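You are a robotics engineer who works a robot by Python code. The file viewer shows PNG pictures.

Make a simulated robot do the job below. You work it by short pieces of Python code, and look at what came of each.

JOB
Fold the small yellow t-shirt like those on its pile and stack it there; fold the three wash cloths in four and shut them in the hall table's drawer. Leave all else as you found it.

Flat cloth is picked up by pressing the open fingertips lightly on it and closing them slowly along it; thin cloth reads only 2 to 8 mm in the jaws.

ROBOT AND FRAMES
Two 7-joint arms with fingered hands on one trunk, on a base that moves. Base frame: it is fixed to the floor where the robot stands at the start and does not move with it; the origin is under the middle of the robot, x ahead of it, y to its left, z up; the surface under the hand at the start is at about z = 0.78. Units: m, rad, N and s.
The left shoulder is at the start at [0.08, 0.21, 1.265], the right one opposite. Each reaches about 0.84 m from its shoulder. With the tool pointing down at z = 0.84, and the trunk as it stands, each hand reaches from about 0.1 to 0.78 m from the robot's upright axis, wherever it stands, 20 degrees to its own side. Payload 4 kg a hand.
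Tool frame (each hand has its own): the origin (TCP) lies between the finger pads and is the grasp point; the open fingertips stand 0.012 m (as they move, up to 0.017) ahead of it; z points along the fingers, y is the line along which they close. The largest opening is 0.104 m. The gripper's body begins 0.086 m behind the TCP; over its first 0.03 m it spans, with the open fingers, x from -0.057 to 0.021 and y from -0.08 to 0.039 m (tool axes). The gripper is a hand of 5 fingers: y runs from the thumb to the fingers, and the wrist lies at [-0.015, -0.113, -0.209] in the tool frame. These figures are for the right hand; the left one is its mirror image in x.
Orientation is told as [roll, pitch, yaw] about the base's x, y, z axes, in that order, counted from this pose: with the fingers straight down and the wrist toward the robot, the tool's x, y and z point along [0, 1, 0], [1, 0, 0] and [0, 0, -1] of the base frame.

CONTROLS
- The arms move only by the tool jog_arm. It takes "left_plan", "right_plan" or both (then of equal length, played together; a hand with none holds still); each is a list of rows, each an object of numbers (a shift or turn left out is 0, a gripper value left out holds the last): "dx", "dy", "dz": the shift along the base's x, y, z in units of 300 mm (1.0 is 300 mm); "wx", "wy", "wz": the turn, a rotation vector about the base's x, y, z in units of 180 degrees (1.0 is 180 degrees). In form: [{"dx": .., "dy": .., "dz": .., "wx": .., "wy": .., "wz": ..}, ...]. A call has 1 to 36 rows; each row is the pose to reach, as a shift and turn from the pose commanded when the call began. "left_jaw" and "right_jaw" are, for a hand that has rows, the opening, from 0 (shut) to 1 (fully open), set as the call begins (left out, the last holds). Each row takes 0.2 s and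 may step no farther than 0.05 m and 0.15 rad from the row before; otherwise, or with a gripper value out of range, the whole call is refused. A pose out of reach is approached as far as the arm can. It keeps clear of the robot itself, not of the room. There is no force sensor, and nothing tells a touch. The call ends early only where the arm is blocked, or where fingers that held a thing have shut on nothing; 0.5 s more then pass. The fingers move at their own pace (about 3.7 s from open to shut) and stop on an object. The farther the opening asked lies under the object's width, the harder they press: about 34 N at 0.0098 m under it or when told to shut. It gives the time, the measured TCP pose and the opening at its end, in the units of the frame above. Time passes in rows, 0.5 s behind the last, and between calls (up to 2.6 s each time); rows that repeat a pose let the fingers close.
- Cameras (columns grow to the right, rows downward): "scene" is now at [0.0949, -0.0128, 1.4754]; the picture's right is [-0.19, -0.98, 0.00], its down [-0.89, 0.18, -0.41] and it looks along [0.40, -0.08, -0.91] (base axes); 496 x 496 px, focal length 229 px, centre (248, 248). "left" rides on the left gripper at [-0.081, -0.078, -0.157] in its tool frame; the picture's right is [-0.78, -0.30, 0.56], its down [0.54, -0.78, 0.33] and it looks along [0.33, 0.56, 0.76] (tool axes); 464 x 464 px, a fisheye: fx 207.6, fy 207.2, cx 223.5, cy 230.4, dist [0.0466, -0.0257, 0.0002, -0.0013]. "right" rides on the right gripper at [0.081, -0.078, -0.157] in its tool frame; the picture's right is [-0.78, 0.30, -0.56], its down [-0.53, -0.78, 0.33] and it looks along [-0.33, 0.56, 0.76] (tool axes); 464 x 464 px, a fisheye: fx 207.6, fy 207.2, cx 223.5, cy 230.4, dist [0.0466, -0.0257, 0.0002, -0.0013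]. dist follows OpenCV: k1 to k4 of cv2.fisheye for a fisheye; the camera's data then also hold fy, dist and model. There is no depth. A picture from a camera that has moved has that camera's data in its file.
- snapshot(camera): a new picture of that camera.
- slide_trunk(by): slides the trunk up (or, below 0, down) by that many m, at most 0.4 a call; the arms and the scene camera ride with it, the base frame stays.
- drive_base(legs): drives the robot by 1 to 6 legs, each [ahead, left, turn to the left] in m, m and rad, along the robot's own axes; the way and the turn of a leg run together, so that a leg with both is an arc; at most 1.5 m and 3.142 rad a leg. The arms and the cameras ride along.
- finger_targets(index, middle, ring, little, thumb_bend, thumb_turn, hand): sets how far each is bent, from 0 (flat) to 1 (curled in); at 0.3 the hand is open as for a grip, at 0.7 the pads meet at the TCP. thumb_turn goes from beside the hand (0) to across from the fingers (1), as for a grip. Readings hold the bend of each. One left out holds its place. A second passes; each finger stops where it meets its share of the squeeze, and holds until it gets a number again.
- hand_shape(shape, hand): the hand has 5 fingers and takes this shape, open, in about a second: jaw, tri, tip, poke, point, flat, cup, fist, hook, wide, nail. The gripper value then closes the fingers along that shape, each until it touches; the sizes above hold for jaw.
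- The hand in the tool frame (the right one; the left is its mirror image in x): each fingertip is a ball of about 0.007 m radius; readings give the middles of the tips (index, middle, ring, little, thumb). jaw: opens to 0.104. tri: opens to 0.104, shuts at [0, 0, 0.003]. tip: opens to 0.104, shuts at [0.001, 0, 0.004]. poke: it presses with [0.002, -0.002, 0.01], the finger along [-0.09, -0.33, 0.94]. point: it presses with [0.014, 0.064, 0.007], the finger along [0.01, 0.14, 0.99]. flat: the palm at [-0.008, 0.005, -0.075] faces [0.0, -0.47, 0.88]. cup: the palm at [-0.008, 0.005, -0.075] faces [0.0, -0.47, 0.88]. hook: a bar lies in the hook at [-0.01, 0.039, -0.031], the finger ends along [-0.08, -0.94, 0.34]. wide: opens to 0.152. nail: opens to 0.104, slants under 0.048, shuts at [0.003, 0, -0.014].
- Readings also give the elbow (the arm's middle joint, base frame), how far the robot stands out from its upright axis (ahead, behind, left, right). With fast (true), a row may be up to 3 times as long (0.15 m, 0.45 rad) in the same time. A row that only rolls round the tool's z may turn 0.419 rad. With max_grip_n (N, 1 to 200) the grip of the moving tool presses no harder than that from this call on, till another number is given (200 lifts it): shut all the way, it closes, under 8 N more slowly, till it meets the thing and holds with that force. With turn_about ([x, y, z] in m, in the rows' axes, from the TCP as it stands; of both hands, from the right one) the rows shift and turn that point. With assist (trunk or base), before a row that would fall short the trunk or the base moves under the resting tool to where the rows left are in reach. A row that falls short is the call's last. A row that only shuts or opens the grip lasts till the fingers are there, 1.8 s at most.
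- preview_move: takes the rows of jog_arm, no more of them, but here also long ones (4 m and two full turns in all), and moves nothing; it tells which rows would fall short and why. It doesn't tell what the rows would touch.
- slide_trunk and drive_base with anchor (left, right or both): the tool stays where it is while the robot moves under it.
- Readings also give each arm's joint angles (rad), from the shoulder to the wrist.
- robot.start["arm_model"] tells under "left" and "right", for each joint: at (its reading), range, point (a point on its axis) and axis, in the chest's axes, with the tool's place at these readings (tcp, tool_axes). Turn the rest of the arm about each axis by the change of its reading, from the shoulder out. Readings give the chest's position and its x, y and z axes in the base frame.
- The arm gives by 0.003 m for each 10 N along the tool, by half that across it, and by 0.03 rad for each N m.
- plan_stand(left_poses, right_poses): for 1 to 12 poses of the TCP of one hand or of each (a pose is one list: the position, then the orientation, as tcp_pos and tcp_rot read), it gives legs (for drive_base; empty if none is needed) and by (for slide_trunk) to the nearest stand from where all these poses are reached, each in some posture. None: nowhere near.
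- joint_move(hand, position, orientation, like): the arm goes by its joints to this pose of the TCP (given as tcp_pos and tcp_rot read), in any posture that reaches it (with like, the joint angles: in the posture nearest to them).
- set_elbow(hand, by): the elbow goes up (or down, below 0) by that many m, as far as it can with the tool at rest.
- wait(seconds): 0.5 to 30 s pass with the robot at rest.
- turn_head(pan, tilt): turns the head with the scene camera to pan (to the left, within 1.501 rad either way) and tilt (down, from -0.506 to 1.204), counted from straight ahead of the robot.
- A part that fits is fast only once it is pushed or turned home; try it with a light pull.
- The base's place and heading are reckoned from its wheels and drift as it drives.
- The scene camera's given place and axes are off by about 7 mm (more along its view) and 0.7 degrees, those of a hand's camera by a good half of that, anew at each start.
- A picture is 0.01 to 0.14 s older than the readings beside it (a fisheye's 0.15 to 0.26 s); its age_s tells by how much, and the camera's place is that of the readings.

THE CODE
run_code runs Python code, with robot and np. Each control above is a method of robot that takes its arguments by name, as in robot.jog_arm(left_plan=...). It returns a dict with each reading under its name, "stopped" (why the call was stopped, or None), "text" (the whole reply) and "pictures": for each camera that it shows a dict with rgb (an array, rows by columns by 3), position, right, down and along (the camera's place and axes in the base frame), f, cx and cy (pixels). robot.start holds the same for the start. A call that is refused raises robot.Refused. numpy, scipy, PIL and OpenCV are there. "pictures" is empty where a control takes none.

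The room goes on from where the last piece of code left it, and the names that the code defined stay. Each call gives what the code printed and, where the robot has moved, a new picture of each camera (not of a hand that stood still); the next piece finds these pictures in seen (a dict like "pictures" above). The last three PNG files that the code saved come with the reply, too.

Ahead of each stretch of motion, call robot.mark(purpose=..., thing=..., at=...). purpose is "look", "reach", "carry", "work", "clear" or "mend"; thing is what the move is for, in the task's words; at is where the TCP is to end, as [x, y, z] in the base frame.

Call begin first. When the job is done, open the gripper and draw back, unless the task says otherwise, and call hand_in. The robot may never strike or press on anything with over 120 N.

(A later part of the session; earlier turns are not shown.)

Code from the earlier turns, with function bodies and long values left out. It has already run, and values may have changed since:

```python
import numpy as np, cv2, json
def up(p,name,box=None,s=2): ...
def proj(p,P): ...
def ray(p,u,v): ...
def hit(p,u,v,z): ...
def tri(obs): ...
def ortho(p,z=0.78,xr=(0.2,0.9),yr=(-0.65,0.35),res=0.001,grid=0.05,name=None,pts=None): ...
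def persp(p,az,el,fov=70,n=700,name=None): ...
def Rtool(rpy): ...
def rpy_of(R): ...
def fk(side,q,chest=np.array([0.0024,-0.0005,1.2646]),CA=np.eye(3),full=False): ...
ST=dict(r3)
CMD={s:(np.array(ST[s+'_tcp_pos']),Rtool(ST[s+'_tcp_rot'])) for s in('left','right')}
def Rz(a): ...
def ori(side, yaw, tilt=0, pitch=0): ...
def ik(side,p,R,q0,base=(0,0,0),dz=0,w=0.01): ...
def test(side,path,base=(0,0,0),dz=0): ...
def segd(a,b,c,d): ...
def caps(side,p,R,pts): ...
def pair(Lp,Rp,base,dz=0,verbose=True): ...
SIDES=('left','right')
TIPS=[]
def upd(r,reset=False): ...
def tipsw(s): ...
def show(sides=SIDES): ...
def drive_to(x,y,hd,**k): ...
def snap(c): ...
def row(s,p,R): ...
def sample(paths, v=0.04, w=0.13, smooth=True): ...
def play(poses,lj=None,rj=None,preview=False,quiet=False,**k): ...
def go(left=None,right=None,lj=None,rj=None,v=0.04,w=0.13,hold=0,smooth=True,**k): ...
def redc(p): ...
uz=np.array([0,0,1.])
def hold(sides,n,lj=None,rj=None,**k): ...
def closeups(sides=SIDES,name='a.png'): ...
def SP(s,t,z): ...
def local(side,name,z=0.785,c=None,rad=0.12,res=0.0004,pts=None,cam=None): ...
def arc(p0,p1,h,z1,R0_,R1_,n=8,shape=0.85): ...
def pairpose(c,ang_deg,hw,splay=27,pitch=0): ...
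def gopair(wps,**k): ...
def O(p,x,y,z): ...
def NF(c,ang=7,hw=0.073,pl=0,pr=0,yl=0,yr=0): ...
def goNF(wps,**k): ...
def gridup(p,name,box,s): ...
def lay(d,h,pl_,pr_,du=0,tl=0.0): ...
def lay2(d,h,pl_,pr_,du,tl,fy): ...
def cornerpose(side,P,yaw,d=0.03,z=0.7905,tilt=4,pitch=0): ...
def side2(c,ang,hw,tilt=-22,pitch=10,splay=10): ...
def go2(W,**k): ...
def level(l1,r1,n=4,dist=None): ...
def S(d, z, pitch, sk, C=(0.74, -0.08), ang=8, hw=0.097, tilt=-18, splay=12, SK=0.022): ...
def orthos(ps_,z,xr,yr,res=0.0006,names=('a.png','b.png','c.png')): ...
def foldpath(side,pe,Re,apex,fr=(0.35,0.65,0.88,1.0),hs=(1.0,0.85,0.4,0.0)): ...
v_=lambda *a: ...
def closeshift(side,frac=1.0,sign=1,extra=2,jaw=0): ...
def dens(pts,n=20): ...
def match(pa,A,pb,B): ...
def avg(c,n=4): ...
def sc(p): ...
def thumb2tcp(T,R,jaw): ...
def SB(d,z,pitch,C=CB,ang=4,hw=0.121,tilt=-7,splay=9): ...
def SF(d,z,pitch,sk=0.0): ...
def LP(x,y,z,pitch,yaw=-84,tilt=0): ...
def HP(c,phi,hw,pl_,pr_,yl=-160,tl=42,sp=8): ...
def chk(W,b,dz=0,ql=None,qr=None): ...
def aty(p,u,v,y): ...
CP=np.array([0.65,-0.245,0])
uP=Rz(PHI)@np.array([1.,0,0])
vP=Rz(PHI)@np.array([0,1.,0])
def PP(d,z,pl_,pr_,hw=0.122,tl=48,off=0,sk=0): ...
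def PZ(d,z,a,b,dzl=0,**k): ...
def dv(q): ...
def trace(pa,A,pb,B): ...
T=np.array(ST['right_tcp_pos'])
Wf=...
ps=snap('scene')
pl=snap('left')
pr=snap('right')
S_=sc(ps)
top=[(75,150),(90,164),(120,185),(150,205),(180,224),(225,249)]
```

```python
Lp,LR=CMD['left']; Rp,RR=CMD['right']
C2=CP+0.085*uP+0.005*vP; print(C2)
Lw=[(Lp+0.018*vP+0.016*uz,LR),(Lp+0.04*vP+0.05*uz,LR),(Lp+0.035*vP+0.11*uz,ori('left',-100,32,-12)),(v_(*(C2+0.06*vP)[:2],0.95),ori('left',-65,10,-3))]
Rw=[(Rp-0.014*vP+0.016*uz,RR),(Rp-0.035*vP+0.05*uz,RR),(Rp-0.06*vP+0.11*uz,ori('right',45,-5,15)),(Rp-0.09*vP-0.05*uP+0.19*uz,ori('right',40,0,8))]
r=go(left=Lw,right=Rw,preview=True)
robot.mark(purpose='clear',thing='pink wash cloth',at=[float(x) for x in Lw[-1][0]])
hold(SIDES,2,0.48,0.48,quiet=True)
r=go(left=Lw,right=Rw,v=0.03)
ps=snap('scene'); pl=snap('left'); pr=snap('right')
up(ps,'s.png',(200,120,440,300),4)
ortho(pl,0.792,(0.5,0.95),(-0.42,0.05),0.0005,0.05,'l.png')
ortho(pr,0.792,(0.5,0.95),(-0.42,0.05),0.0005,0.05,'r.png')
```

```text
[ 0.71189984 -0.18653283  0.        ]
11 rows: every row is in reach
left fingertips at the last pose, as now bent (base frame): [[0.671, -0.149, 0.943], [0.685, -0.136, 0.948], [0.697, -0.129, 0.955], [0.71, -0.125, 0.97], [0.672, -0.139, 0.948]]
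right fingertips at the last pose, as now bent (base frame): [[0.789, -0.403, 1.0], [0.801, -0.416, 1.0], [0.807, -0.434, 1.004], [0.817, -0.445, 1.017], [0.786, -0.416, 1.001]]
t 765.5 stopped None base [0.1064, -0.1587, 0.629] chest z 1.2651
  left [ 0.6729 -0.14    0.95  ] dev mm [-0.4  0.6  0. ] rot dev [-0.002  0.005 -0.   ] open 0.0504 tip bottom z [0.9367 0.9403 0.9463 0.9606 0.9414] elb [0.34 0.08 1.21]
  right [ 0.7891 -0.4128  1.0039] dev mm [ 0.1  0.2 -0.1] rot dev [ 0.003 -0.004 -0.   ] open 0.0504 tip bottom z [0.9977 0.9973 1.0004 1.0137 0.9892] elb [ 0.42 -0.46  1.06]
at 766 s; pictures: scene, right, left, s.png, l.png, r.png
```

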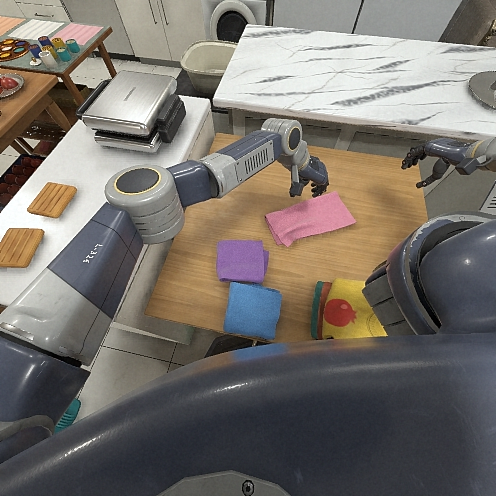

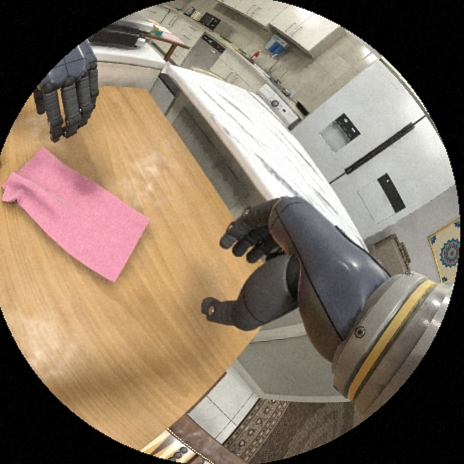

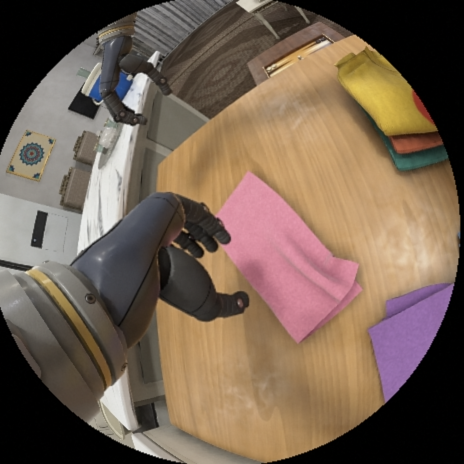

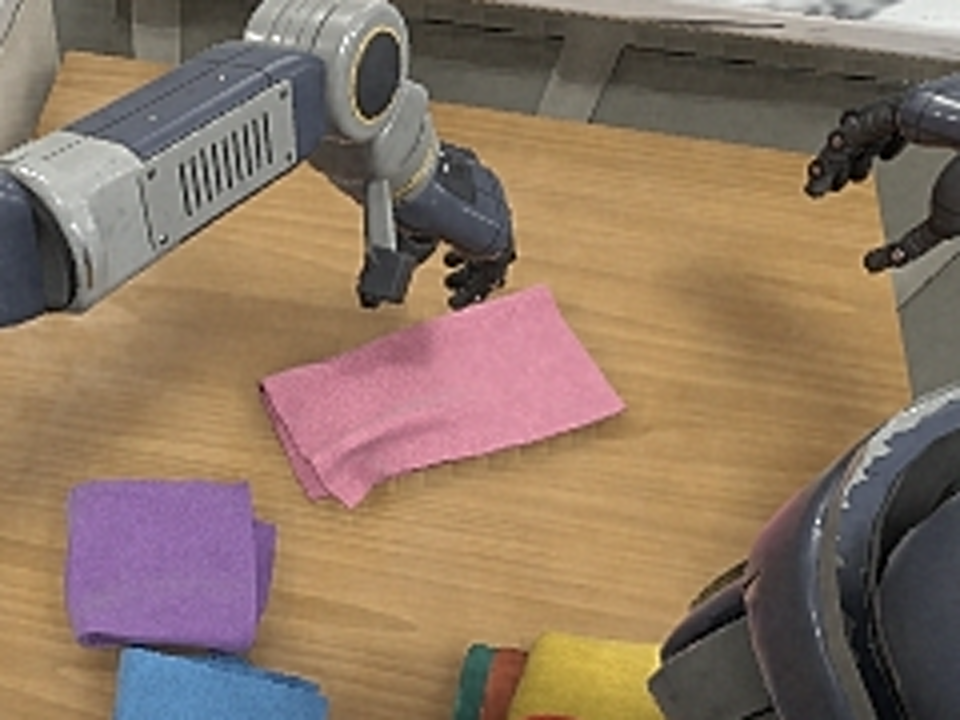

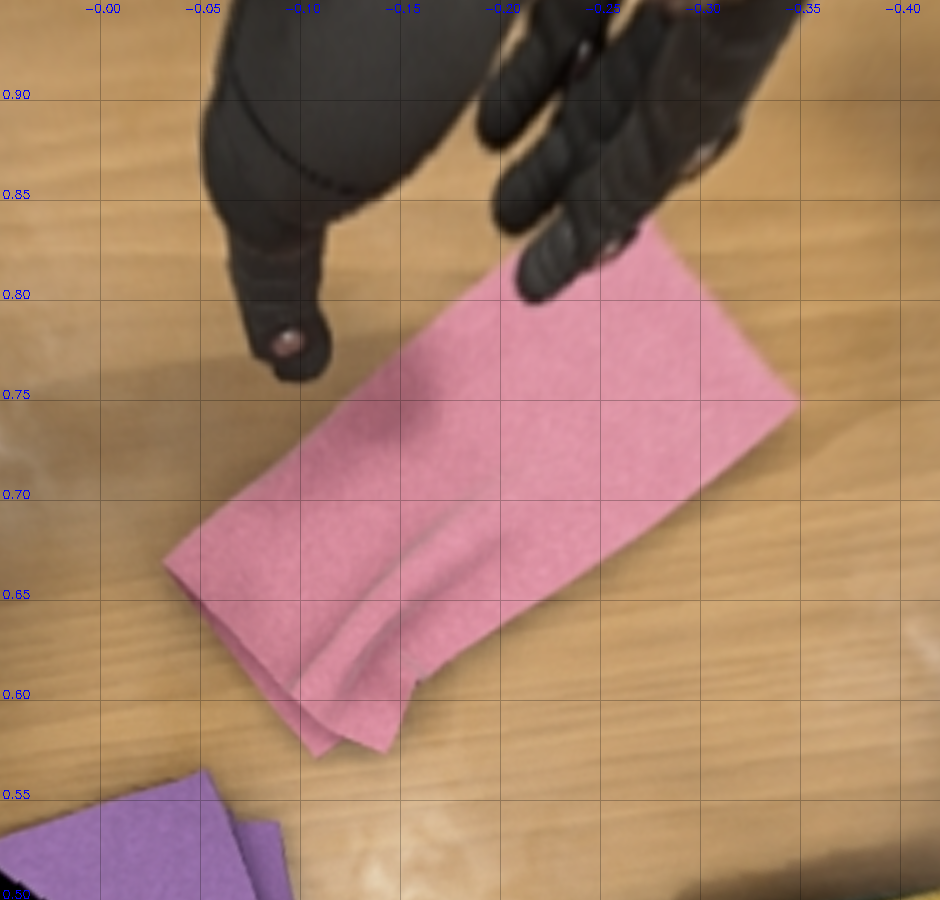

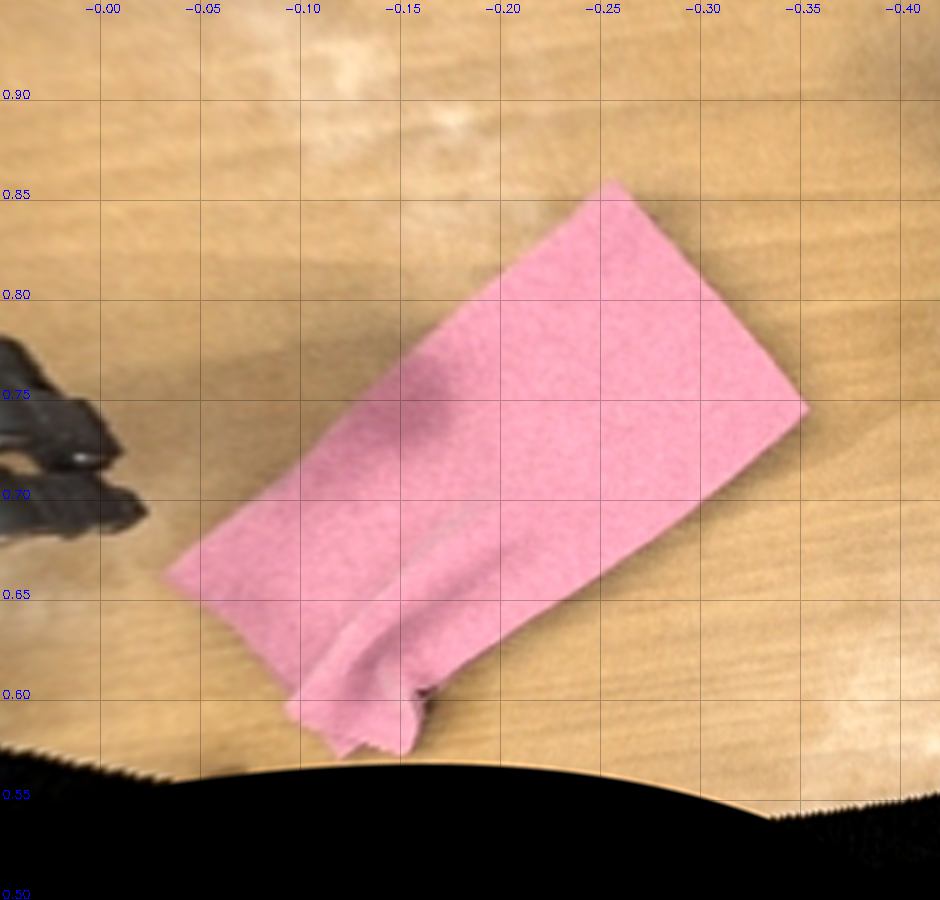

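```python
gridup(pl,'l.png',(280,220,380,350),7)
gridup(pr,'r.png',(0,150,70,230),11)
p4=avg('scene',4)
gridup(p4,'s.png',(260,205,320,255),14)
```

```text
at 766 s; pictures: l.png, r.png, s.png
```

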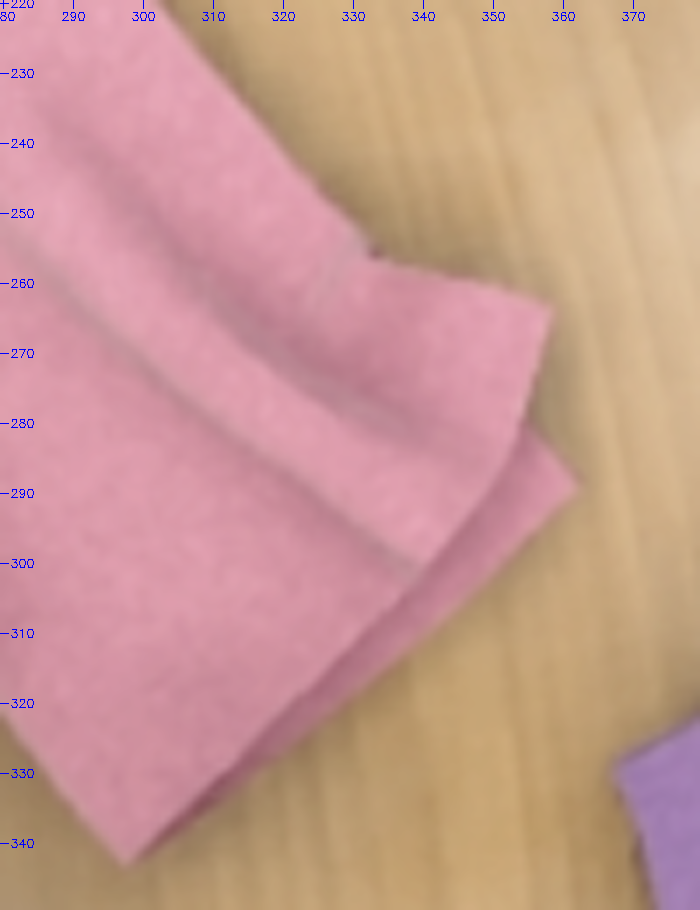

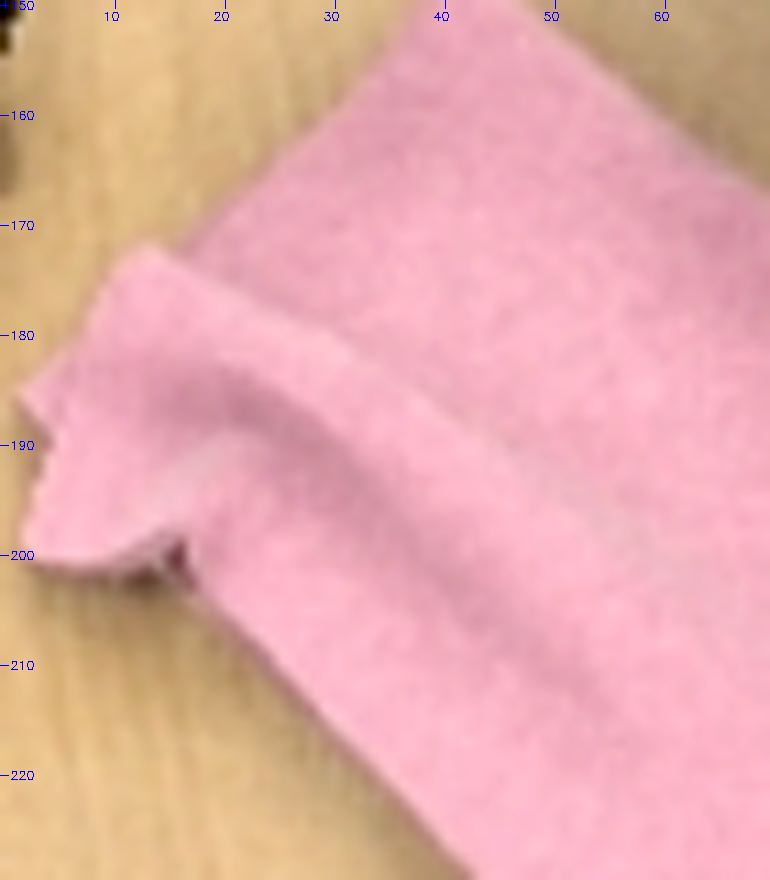

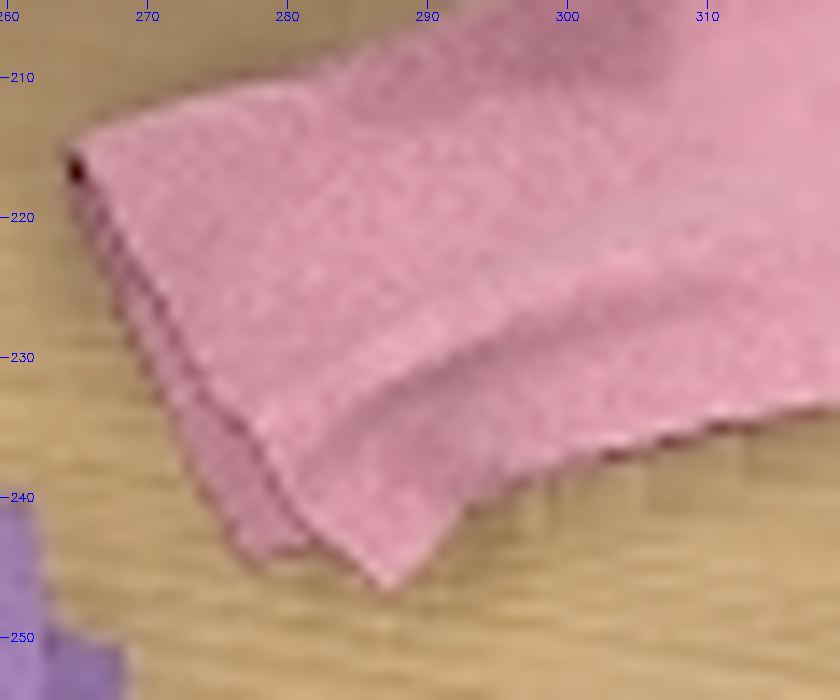

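```python
seenO={}
for s,sh,o,t in TIPS:
    if s=='left' and sh=='jaw': seenO[round(o,3)]=t
for o in sorted(seenO)[::4]: print(o,seenO[o][[0,1,2,4]].round(4).tolist())
S_=sc(p4)
for nm,a,b,c in [('corner',(358,263),(2,200),(287.3,246.5)),('kink',(333,255.5),(16,198),(293,240.5)),('ridge end',(339,301),(13,172),(277,234.5)),('low corner',(362,289),(1,185.5),(277.5,245))]:
    print(nm,tri([(pl,*a),(pr,*b)]),tri([(pl,*a),(S_,*c)]))
```

```text
0.0 [[-0.0074, 0.0088, 0.0064], [0.0122, 0.0021, 0.0051], [0.0267, 0.0001, 0.0003], [-0.0007, -0.0005, 0.0028]]
0.005 [[-0.0077, 0.0135, 0.0032], [0.0099, 0.0137, 0.0012], [0.0269, 0.0101, 0.0004], [-0.001, -0.0002, 0.0012]]
0.027 [[-0.0058, 0.0209, 0.004], [0.0104, 0.021, 0.0044], [0.0267, 0.0155, -0.0005], [-0.0001, -0.0199, 0.0034]]
0.032 [[-0.0068, 0.0228, 0.0039], [0.0113, 0.0234, 0.0038], [0.0277, 0.0233, 0.0006], [-0.0003, -0.0242, 0.0035]]
0.036 [[-0.006, 0.0234, 0.0037], [0.011, 0.0238, 0.004], [0.0281, 0.025, -0.0006], [0.0, -0.0265, 0.0026]]
0.043 [[-0.0063, 0.0282, 0.0041], [0.0111, 0.0278, 0.0038], [0.0267, 0.0291, -0.0002], [0.0002, -0.0283, 0.0035]]
0.05 [[-0.0063, 0.0316, 0.0037], [0.0113, 0.0313, 0.003], [0.0277, 0.0326, -0.0003], [-0.0007, -0.0325, 0.0032]]
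0.059 [[-0.0056, 0.0371, 0.0043], [0.0116, 0.0367, 0.0041], [0.0289, 0.0378, 0.0002], [-0.0003, -0.0383, 0.0029]]
0.104 [[-0.0064, 0.0582, 0.0029], [0.0111, 0.0586, 0.004], [0.0282, 0.0599, -0.0001], [0.0, -0.0592, 0.0015]]
corner (array([ 0.57309837, -0.1450545 ,  0.78129868]), [0.0021, 0.0021]) (array([ 0.57486835, -0.14206358,  0.77676284]), [0.0026, 0.0026])
kink (array([ 0.60664942, -0.15905753,  0.79639331]), [0.0015, 0.0015]) (array([ 0.61325852, -0.15773222,  0.7632204 ]), [0.005, 0.005])
ridge end (array([ 0.6010665 , -0.09605403,  0.7973631 ]), [0.0032, 0.0032]) (array([ 0.60691787, -0.09330375,  0.78053286]), [0.0003, 0.0003])
low corner (array([ 0.56990761, -0.1083916 ,  0.7793643 ]), [0.0028, 0.0028]) (array([ 0.57309137, -0.10632917,  0.76959784]), [0.0005, 0.0005])
at 766 s; pictures: none, as the robot has not moved
```

```python
Rs=ori('left',-56,1,0)
P0=v_(0.609,-0.156,0.7965)
Lw=[(P0+v_(0.015,0.004,0.07),Rs),(P0+0.02*uz,Rs),(P0,Rs)]
r=go(left=Lw,preview=True)
robot.mark(purpose='work',thing='pink wash cloth',at=[float(x) for x in P0])
r=go(left=Lw,lj=0.42,v=0.028)
pl=snap('left'); up(pl,'l0.png',(150,150,350,350),4)
ty=Rs[:,1]
r=play({'left':[(P0-ty*0.017*min(1,(i+1)/6),Rs) for i in range(6)]},lj=0.75)
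ps=snap('scene'); pl=snap('left'); pr=snap('right')
up(pl,'l.png',(150,150,350,350),4)
up(pr,'r.png',(0,120,170,290),5)
```

```text
5 rows: every row is in reach
left fingertips at the last pose, as now bent (base frame): [[0.621, -0.185, 0.793], [0.635, -0.176, 0.794], [0.65, -0.167, 0.798], [0.663, -0.16, 0.81], [0.59, -0.128, 0.794]]
t 767.4 stopped None base [0.1065, -0.1587, 0.629] chest z 1.2662
  left [ 0.6085 -0.1558  0.7979] dev mm [-0.5  0.2  1.4] rot dev [-0.004  0.002  0.001] open 0.0422 tip bottom z [0.7867 0.7873 0.7912 0.8031 0.7881] elb [0.31 0.08 1.12]
t 769.1 stopped None base [0.1065, -0.1587, 0.629] chest z 1.2661
  left [ 0.5987 -0.1422  0.7972] dev mm [-0.8 -0.3  0.7] rot dev [-0.005 -0.002  0.001] open 0.0797 tip bottom z [0.7861 0.7865 0.7907 0.8042 0.7868] elb [0.31 0.11 1.12]
at 769 s; pictures: scene, left, l0.png, l.png, r.png
```

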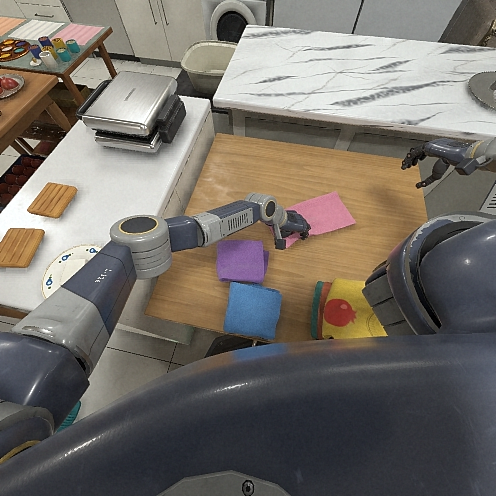

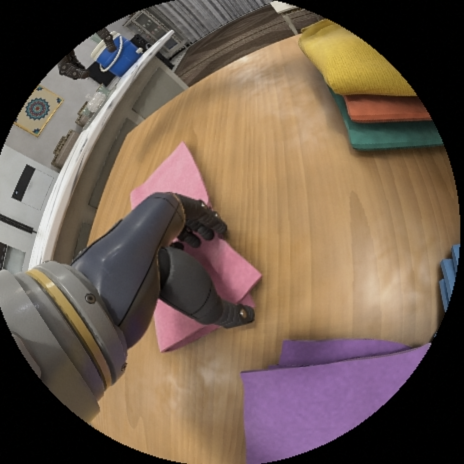

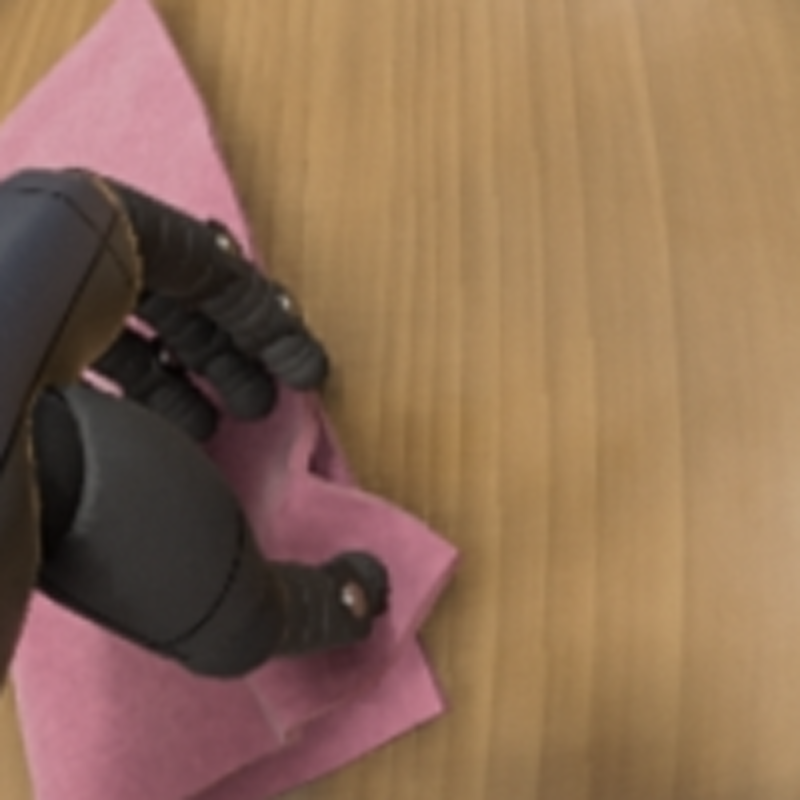

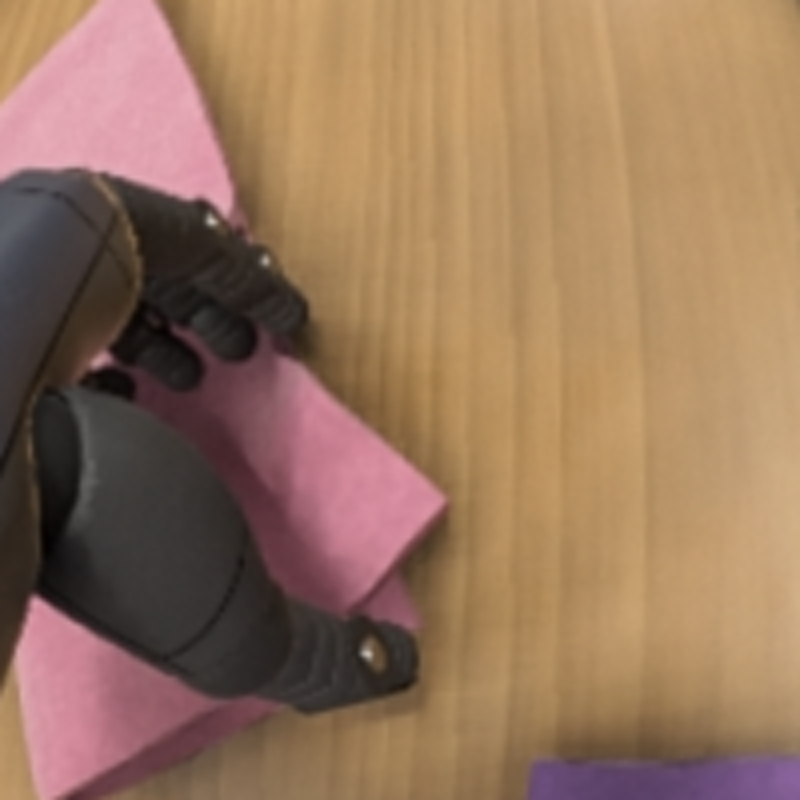

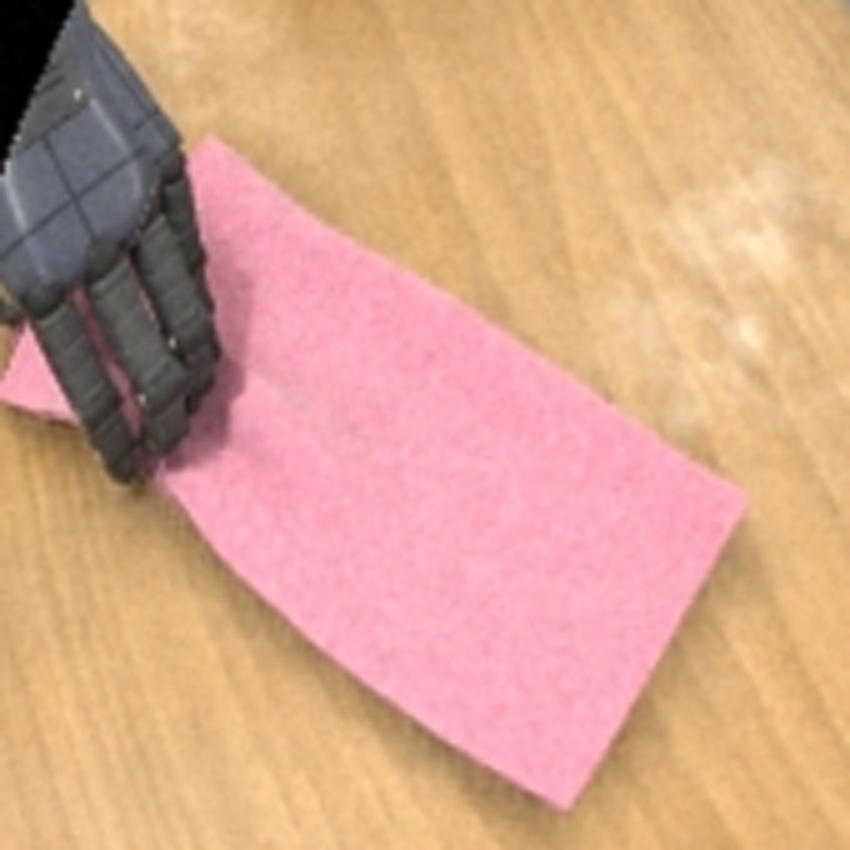

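```python
Lp,LR=CMD['left']
Rc=ori('left',-54,3,0)
Lw=[(Lp+0.025*uz,LR),(v_(0.645,-0.16,0.85),Rc),(v_(0.705,-0.187,0.86),Rc)]
robot.mark(purpose='reach',thing='pink wash cloth',at=[0.712,-0.19,0.7945])
r=go(left=Lw,lj=0.58,v=0.03)
ps=snap('scene'); pl=snap('left'); pr=snap('right')
ortho(pl,0.789,(0.5,0.95),(-0.42,0.05),0.0005,0.05,'l.png')
ortho(pr,0.789,(0.5,0.95),(-0.42,0.05),0.0005,0.05,'r.png')
```

```text
t 770.7 stopped None base [0.1064, -0.1587, 0.631] chest z 1.2657
  left [ 0.6635 -0.1679  0.855 ] dev mm [-41.5  19.1  -5. ] rot dev [-0.005  0.003  0.003] open 0.0602 tip bottom z [0.8436 0.8452 0.8497 0.8593 0.8448] elb [0.33 0.02 1.16]
at 771 s; pictures: scene, left, l.png, r.png
```

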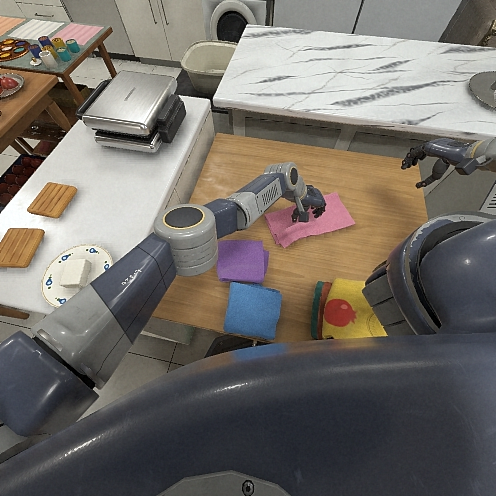

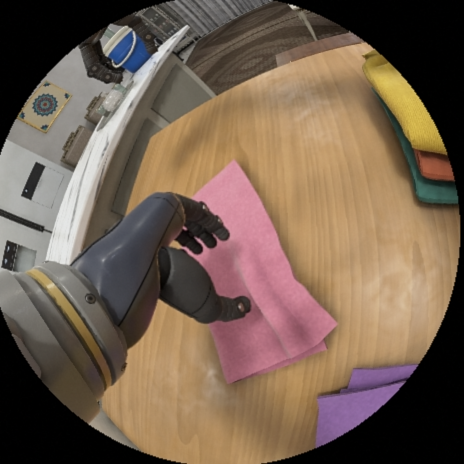

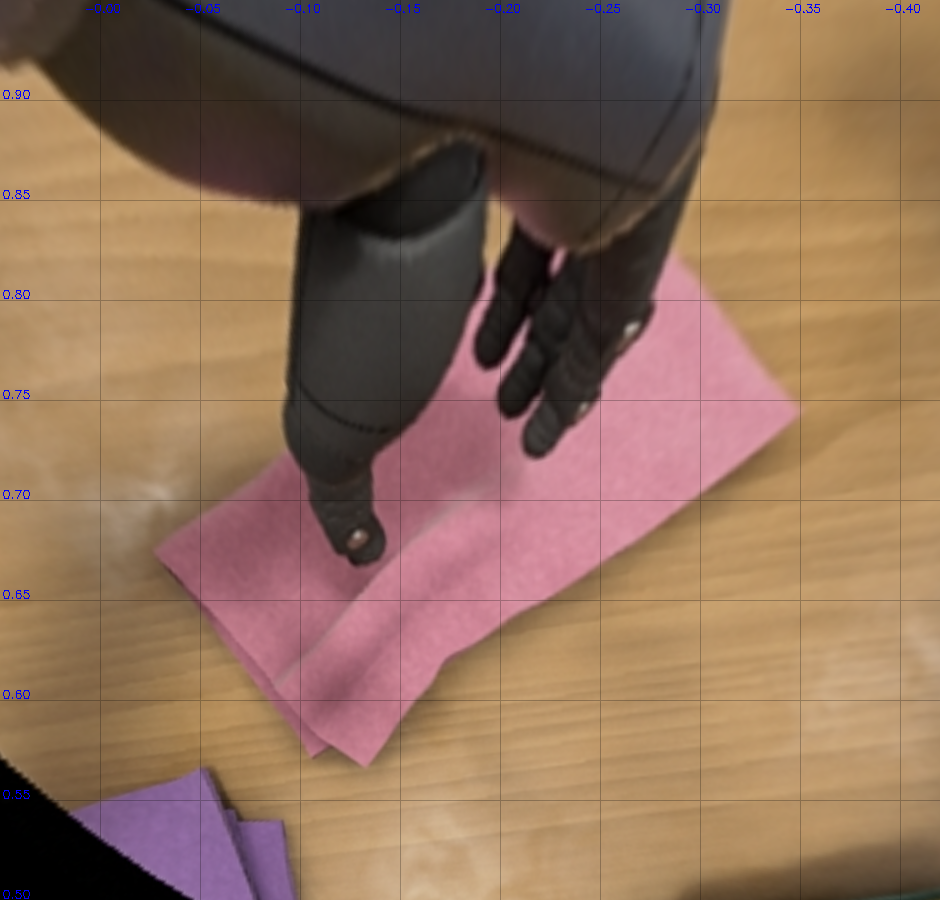

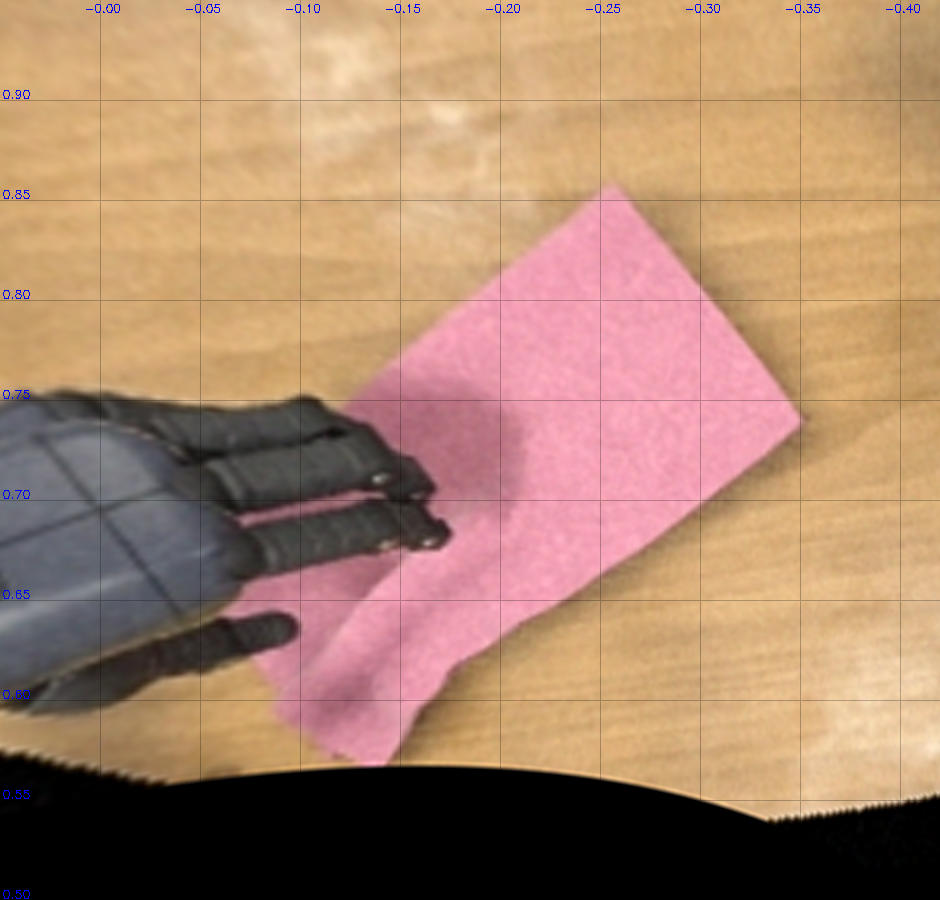

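```python
print(r['text'])
upd(r,True)
print({k:(v if not isinstance(v,(list,dict)) else v) for k,v in ST.items() if 'joint' in k})
print([ (j['at'],j['range']) for j in robot.start['arm_model']['left']['joints']] if 'joints' in robot.start['arm_model']['left'] else robot.start['arm_model']['left'])
```

```text
clock: 770.7
left_tcp_pos: [0.6635, -0.1679, 0.855]
left_tcp_rot: [0.047, -0.002, -0.939]
left_opening: 0.0602
left_shape: jaw
left_bend: [0.47, 0.47, 0.47, 0.48, 0.47, 1.0]
left_fingertips: [[-0.0061, 0.037, 0.0042], [0.011, 0.037, 0.0034], [0.0281, 0.0368, -0.0003], [0.0421, 0.0355, -0.0093], [-0.0005, -0.0378, 0.0031]]
left_joint angles: [-0.829, 1.225, -1.386, 0.061, 1.895, -0.75, -0.993]
left_elbow: [0.327, 0.021, 1.161]
left hand out of reach, approached as far as the arm can: row 4 (row 4: joint 4 at its end (1 is at the shoulder); short by 0.015 m and 0.0 rad)
right_tcp_pos: [0.7892, -0.4122, 1.0038]
right_tcp_rot: [0.0, -0.145, 0.698]
right_opening: 0.0504
right_shape: jaw
right_bend: [0.51, 0.5, 0.51, 0.51, 0.51, 1.0]
right_fingertips: [[0.0054, 0.0321, 0.0039], [-0.0119, 0.0332, 0.0044], [-0.0264, 0.0318, 0.0011], [-0.0425, 0.035, -0.0119], [-0.0004, -0.0326, 0.003]]
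right_joint angles: [1.52, 0.876, -0.627, 1.26, 1.127, -1.463, -0.841]
right_elbow: [0.423, -0.461, 1.061]
left joints allow a turn about the tool's z of: [0.0, 0.0]
trunk travel left (down, up): [-0.641, 0.199]
robot x, y, heading: [0.1064, -0.1587, 0.631]
stands out: [0.5, 0.27, 0.3, 0.68]
chest position: [0.1104, -0.1589, 1.2657]
chest axes: [[0.8105, 0.5857, -0.0024], [-0.5857, 0.8105, 0.0022], [0.0032, -0.0004, 1.0]]
head pan, tilt: [-0.298, 1.101]
{'left_joint angles': [-0.829, 1.225, -1.386, 0.061, 1.895, -0.75, -0.993], 'right_joint angles': [1.52, 0.876, -0.627, 1.26, 1.127, -1.463, -0.841], "left joints allow a turn about the tool's z of": [0.0, 0.0], "right joints allow a turn about the tool's z of": [2.269, -1.396]}
{'at': [-0.31294, 0.23702, -0.17715, 2.10068, -0.25464, -1.74638, 0.37786], 'range': [[-1.8675, 1.8675], [-1.15192, 2.16421], [-2.56563, 2.56563], [0.03491, 2.56563], [-2.86234, 2.86234], [-2.00713, 2.00713], [-3.00197, 3.00197]], 'point': [[0.0775, 0.2105, 0.0702], [0.0776, 0.2105, 0.0002], [0.0979, 0.2039, -0.0873], [0.1281, 0.1979, -0.296], [0.1755, 0.1691, -0.2151], [0.3029, 0.0953, -0.0739], [0.3452, 0.0953, -0.1297]], 'axis': [[-0.0019, 0.0004, 1.0], [-0.3078, -0.9514, -0.0002], [-0.2253, 0.0727, 0.9716], [-0.4658, -0.8839, -0.0419], [-0.6245, 0.362, -0.6921], [-0.293, -0.93, -0.222], [-0.6038, -0.0001, 0.7971]], 'slides': [False, False, False, False, False, False, False], 'tcp': [0.4169, 0.0802, -0.2829], 'tool_axes': [[-0.0012, 1.0, -0.0008], [1.0, 0.0012, 0.0025], [0.0025, -0.0008, -1.0]]}
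at 771 s; pictures: none, as the robot has not moved
```

```python
Lp,LR=CMD['left']; Rp,RR=CMD['right']
Cp=v_(0.708,-0.189,0.7945)
Rc=ori('right',127.5,3,0)
Lw=[(Lp+v_(-0.04,0.03,0.05),ori('left',-45,2,3)),(v_(0.53,-0.04,0.96),ori('left',-20,0,10)),(v_(0.46,0.03,0.99),ori('left',5,0,18)),(v_(0.43,0.06,1.0),ori('left',20,0,22))]
Rw=[(v_(0.78,-0.37,0.99),ori('right',62,0,6)),(v_(0.755,-0.30,0.955),ori('right',92,1,3)),(v_(0.725,-0.225,0.90),ori('right',118,2,1)),(Cp+0.05*uz,Rc)]
r=go(left=Lw,right=Rw,preview=True)
r=go(right=Rw+[(Cp,Rc),(Cp+0.28*uz,Rc)],preview=True)
```

```text
13 rows: every row is in reach
left fingertips at the last pose, as now bent (base frame): [[0.465, 0.067, 1.011], [0.459, 0.083, 1.011], [0.452, 0.098, 1.014], [0.442, 0.11, 1.023], [0.397, 0.049, 0.983]]
right fingertips at the last pose, as now bent (base frame): [[0.684, -0.167, 0.841], [0.697, -0.156, 0.841], [0.71, -0.147, 0.845], [0.719, -0.136, 0.859], [0.728, -0.215, 0.842]]
43 rows: every row is in reach
right fingertips at the last pose, as now bent (base frame): [[0.684, -0.167, 1.071], [0.697, -0.156, 1.071], [0.71, -0.147, 1.075], [0.719, -0.136, 1.089], [0.728, -0.215, 1.072]]
at 771 s; pictures: scene
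```

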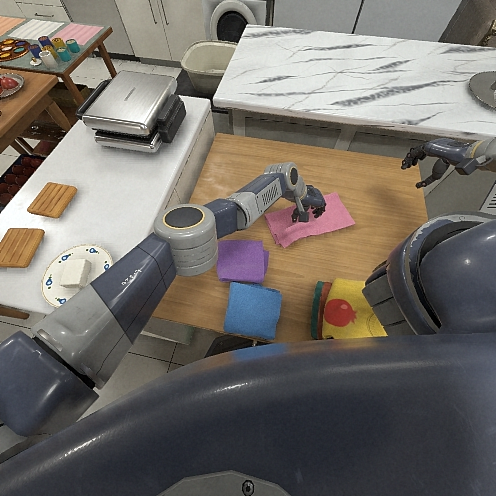

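```python
robot.mark(purpose='reach',thing='pink wash cloth',at=[float(x) for x in Cp])
r=go(left=Lw,right=Rw,rj=0.58,v=0.04)
ps=snap('scene'); pl=snap('left'); pr=snap('right')
tp=tipsw('right'); tp[:,2]=0.789
ortho(pr,0.789,(0.5,0.95),(-0.42,0.05),0.0005,0.05,'r.png',pts=list(tp)+[Cp])
```

```text
t 774.0 stopped None base [0.1065, -0.1587, 0.629] chest z 1.2657
  left [0.4289 0.0607 1.0007] dev mm [-1.1  0.7  0.7] rot dev [ 0.005 -0.    -0.003] open 0.0602 tip bottom z [1.0037 1.0045 1.0079 1.0185 0.9766] elb [0.17 0.3  1.14]
  right [ 0.7074 -0.189   0.8446] dev mm [-0.6  0.   0.1] rot dev [-0.003 -0.004  0.004] open 0.0595 tip bottom z [0.8327 0.8344 0.8375 0.8519 0.8341] elb [ 0.49 -0.38  1.06]
at 774 s; pictures: scene, right, left, r.png
```

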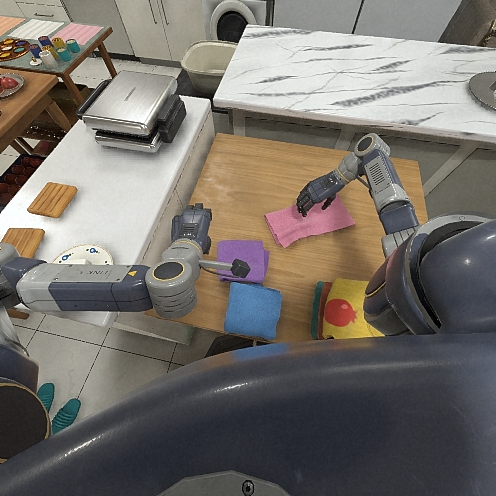

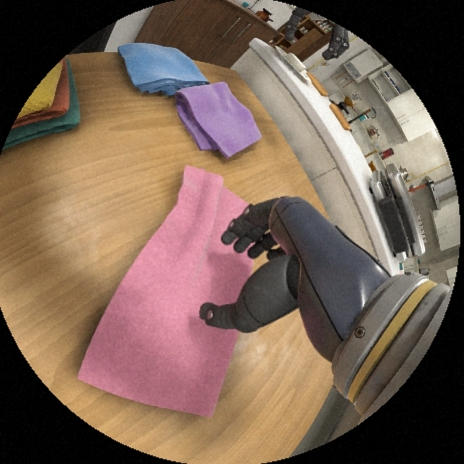

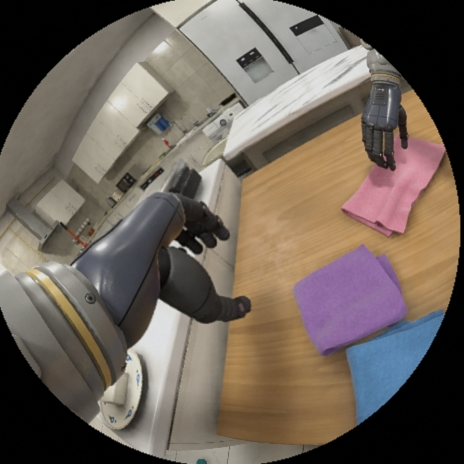

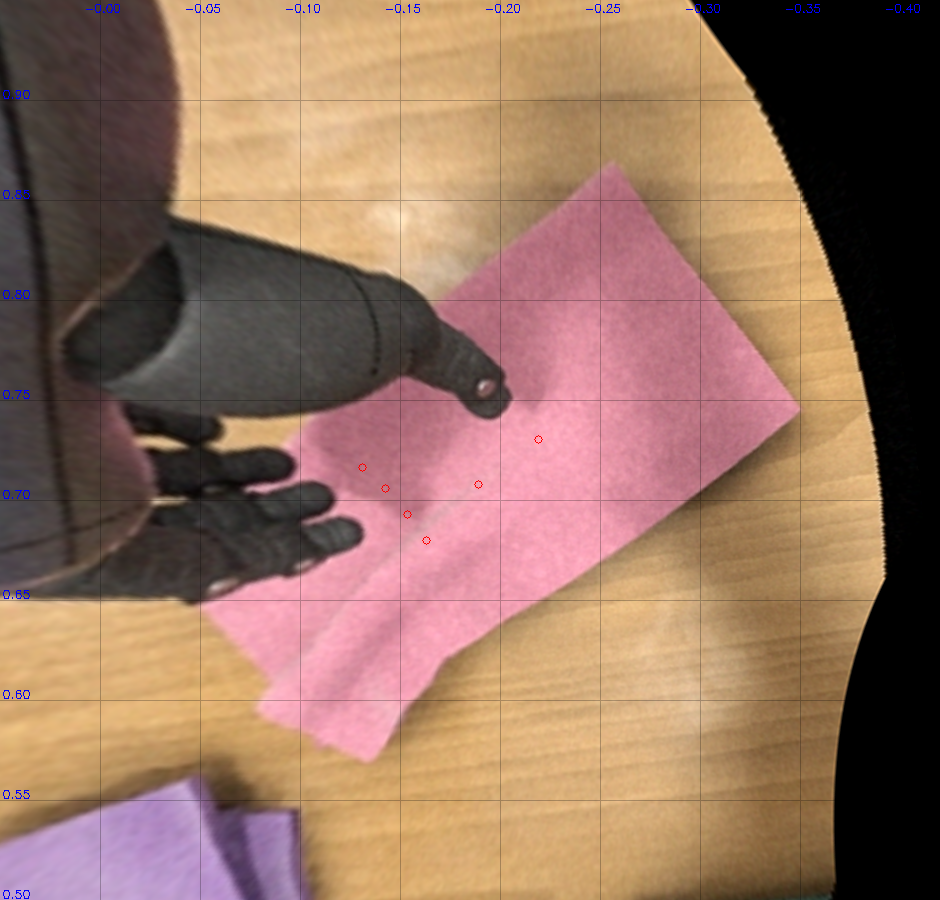

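```python
r=go(right=[(Cp+0.015*uz,Rc),(Cp,Rc)],v=0.02)
robot.mark(purpose='work',thing='pink wash cloth',at=[float(Cp[0]),float(Cp[1]),0.96])
r=hold(['right'],2,rj=0)
print(np.array(ST['right_fingertips']).round(4))
pr=snap('right'); up(pr,'r0.png')
r=go(right=[(Cp+0.03*uz,Rc),(Cp+0.17*uz,Rc)],v=0.028)
print(np.array(ST['right_fingertips']).round(4))
ps=snap('scene'); pl=snap('left'); pr=snap('right')
up(pr,'r.png'); up(pl,'l.png',(300,60,464,260),5)
```

```text
t 775.1 stopped None base [0.1064, -0.1587, 0.629] chest z 1.2659
  right [ 0.707  -0.1896  0.7969] dev mm [-1.  -0.6  2.4] rot dev [-0.    -0.005  0.004] open 0.0595 tip bottom z [0.7851 0.7868 0.7899 0.8044 0.7863] elb [ 0.49 -0.36  1.06]
t 779.0 stopped None base [0.1065, -0.1587, 0.629] chest z 1.2657
  right [ 0.7079 -0.1889  0.7975] dev mm [-0.1  0.1  3. ] rot dev [-0.001 -0.008  0.004] open 0.0 tip bottom z [0.7857 0.7872 0.7902 0.8041 0.7877] elb [ 0.49 -0.36  1.06]
[[ 0.0064  0.0044  0.0044]
 [-0.0104  0.0042  0.0039]
 [-0.0284  0.      0.0019]
 [-0.0417  0.0008 -0.0112]
 [ 0.0006 -0.014   0.0028]]
t 781.1 stopped None base [0.1065, -0.1587, 0.629] chest z 1.266
  right [ 0.708  -0.1895  0.9653] dev mm [ 0.  -0.5  0.8] rot dev [-0.003 -0.004  0.002] open 0.0 tip bottom z [0.9525 0.9523 0.9597 0.9717 0.9551] elb [ 0.51 -0.4   1.1 ]
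[[ 0.0072  0.0042  0.0054]
 [-0.0107  0.0031  0.0066]
 [-0.0281  0.0005  0.0001]
 [-0.0417  0.0008 -0.0112]
 [ 0.0017 -0.0153  0.0032]]
at 782 s; pictures: scene, right, r0.png, r.png, l.png
```

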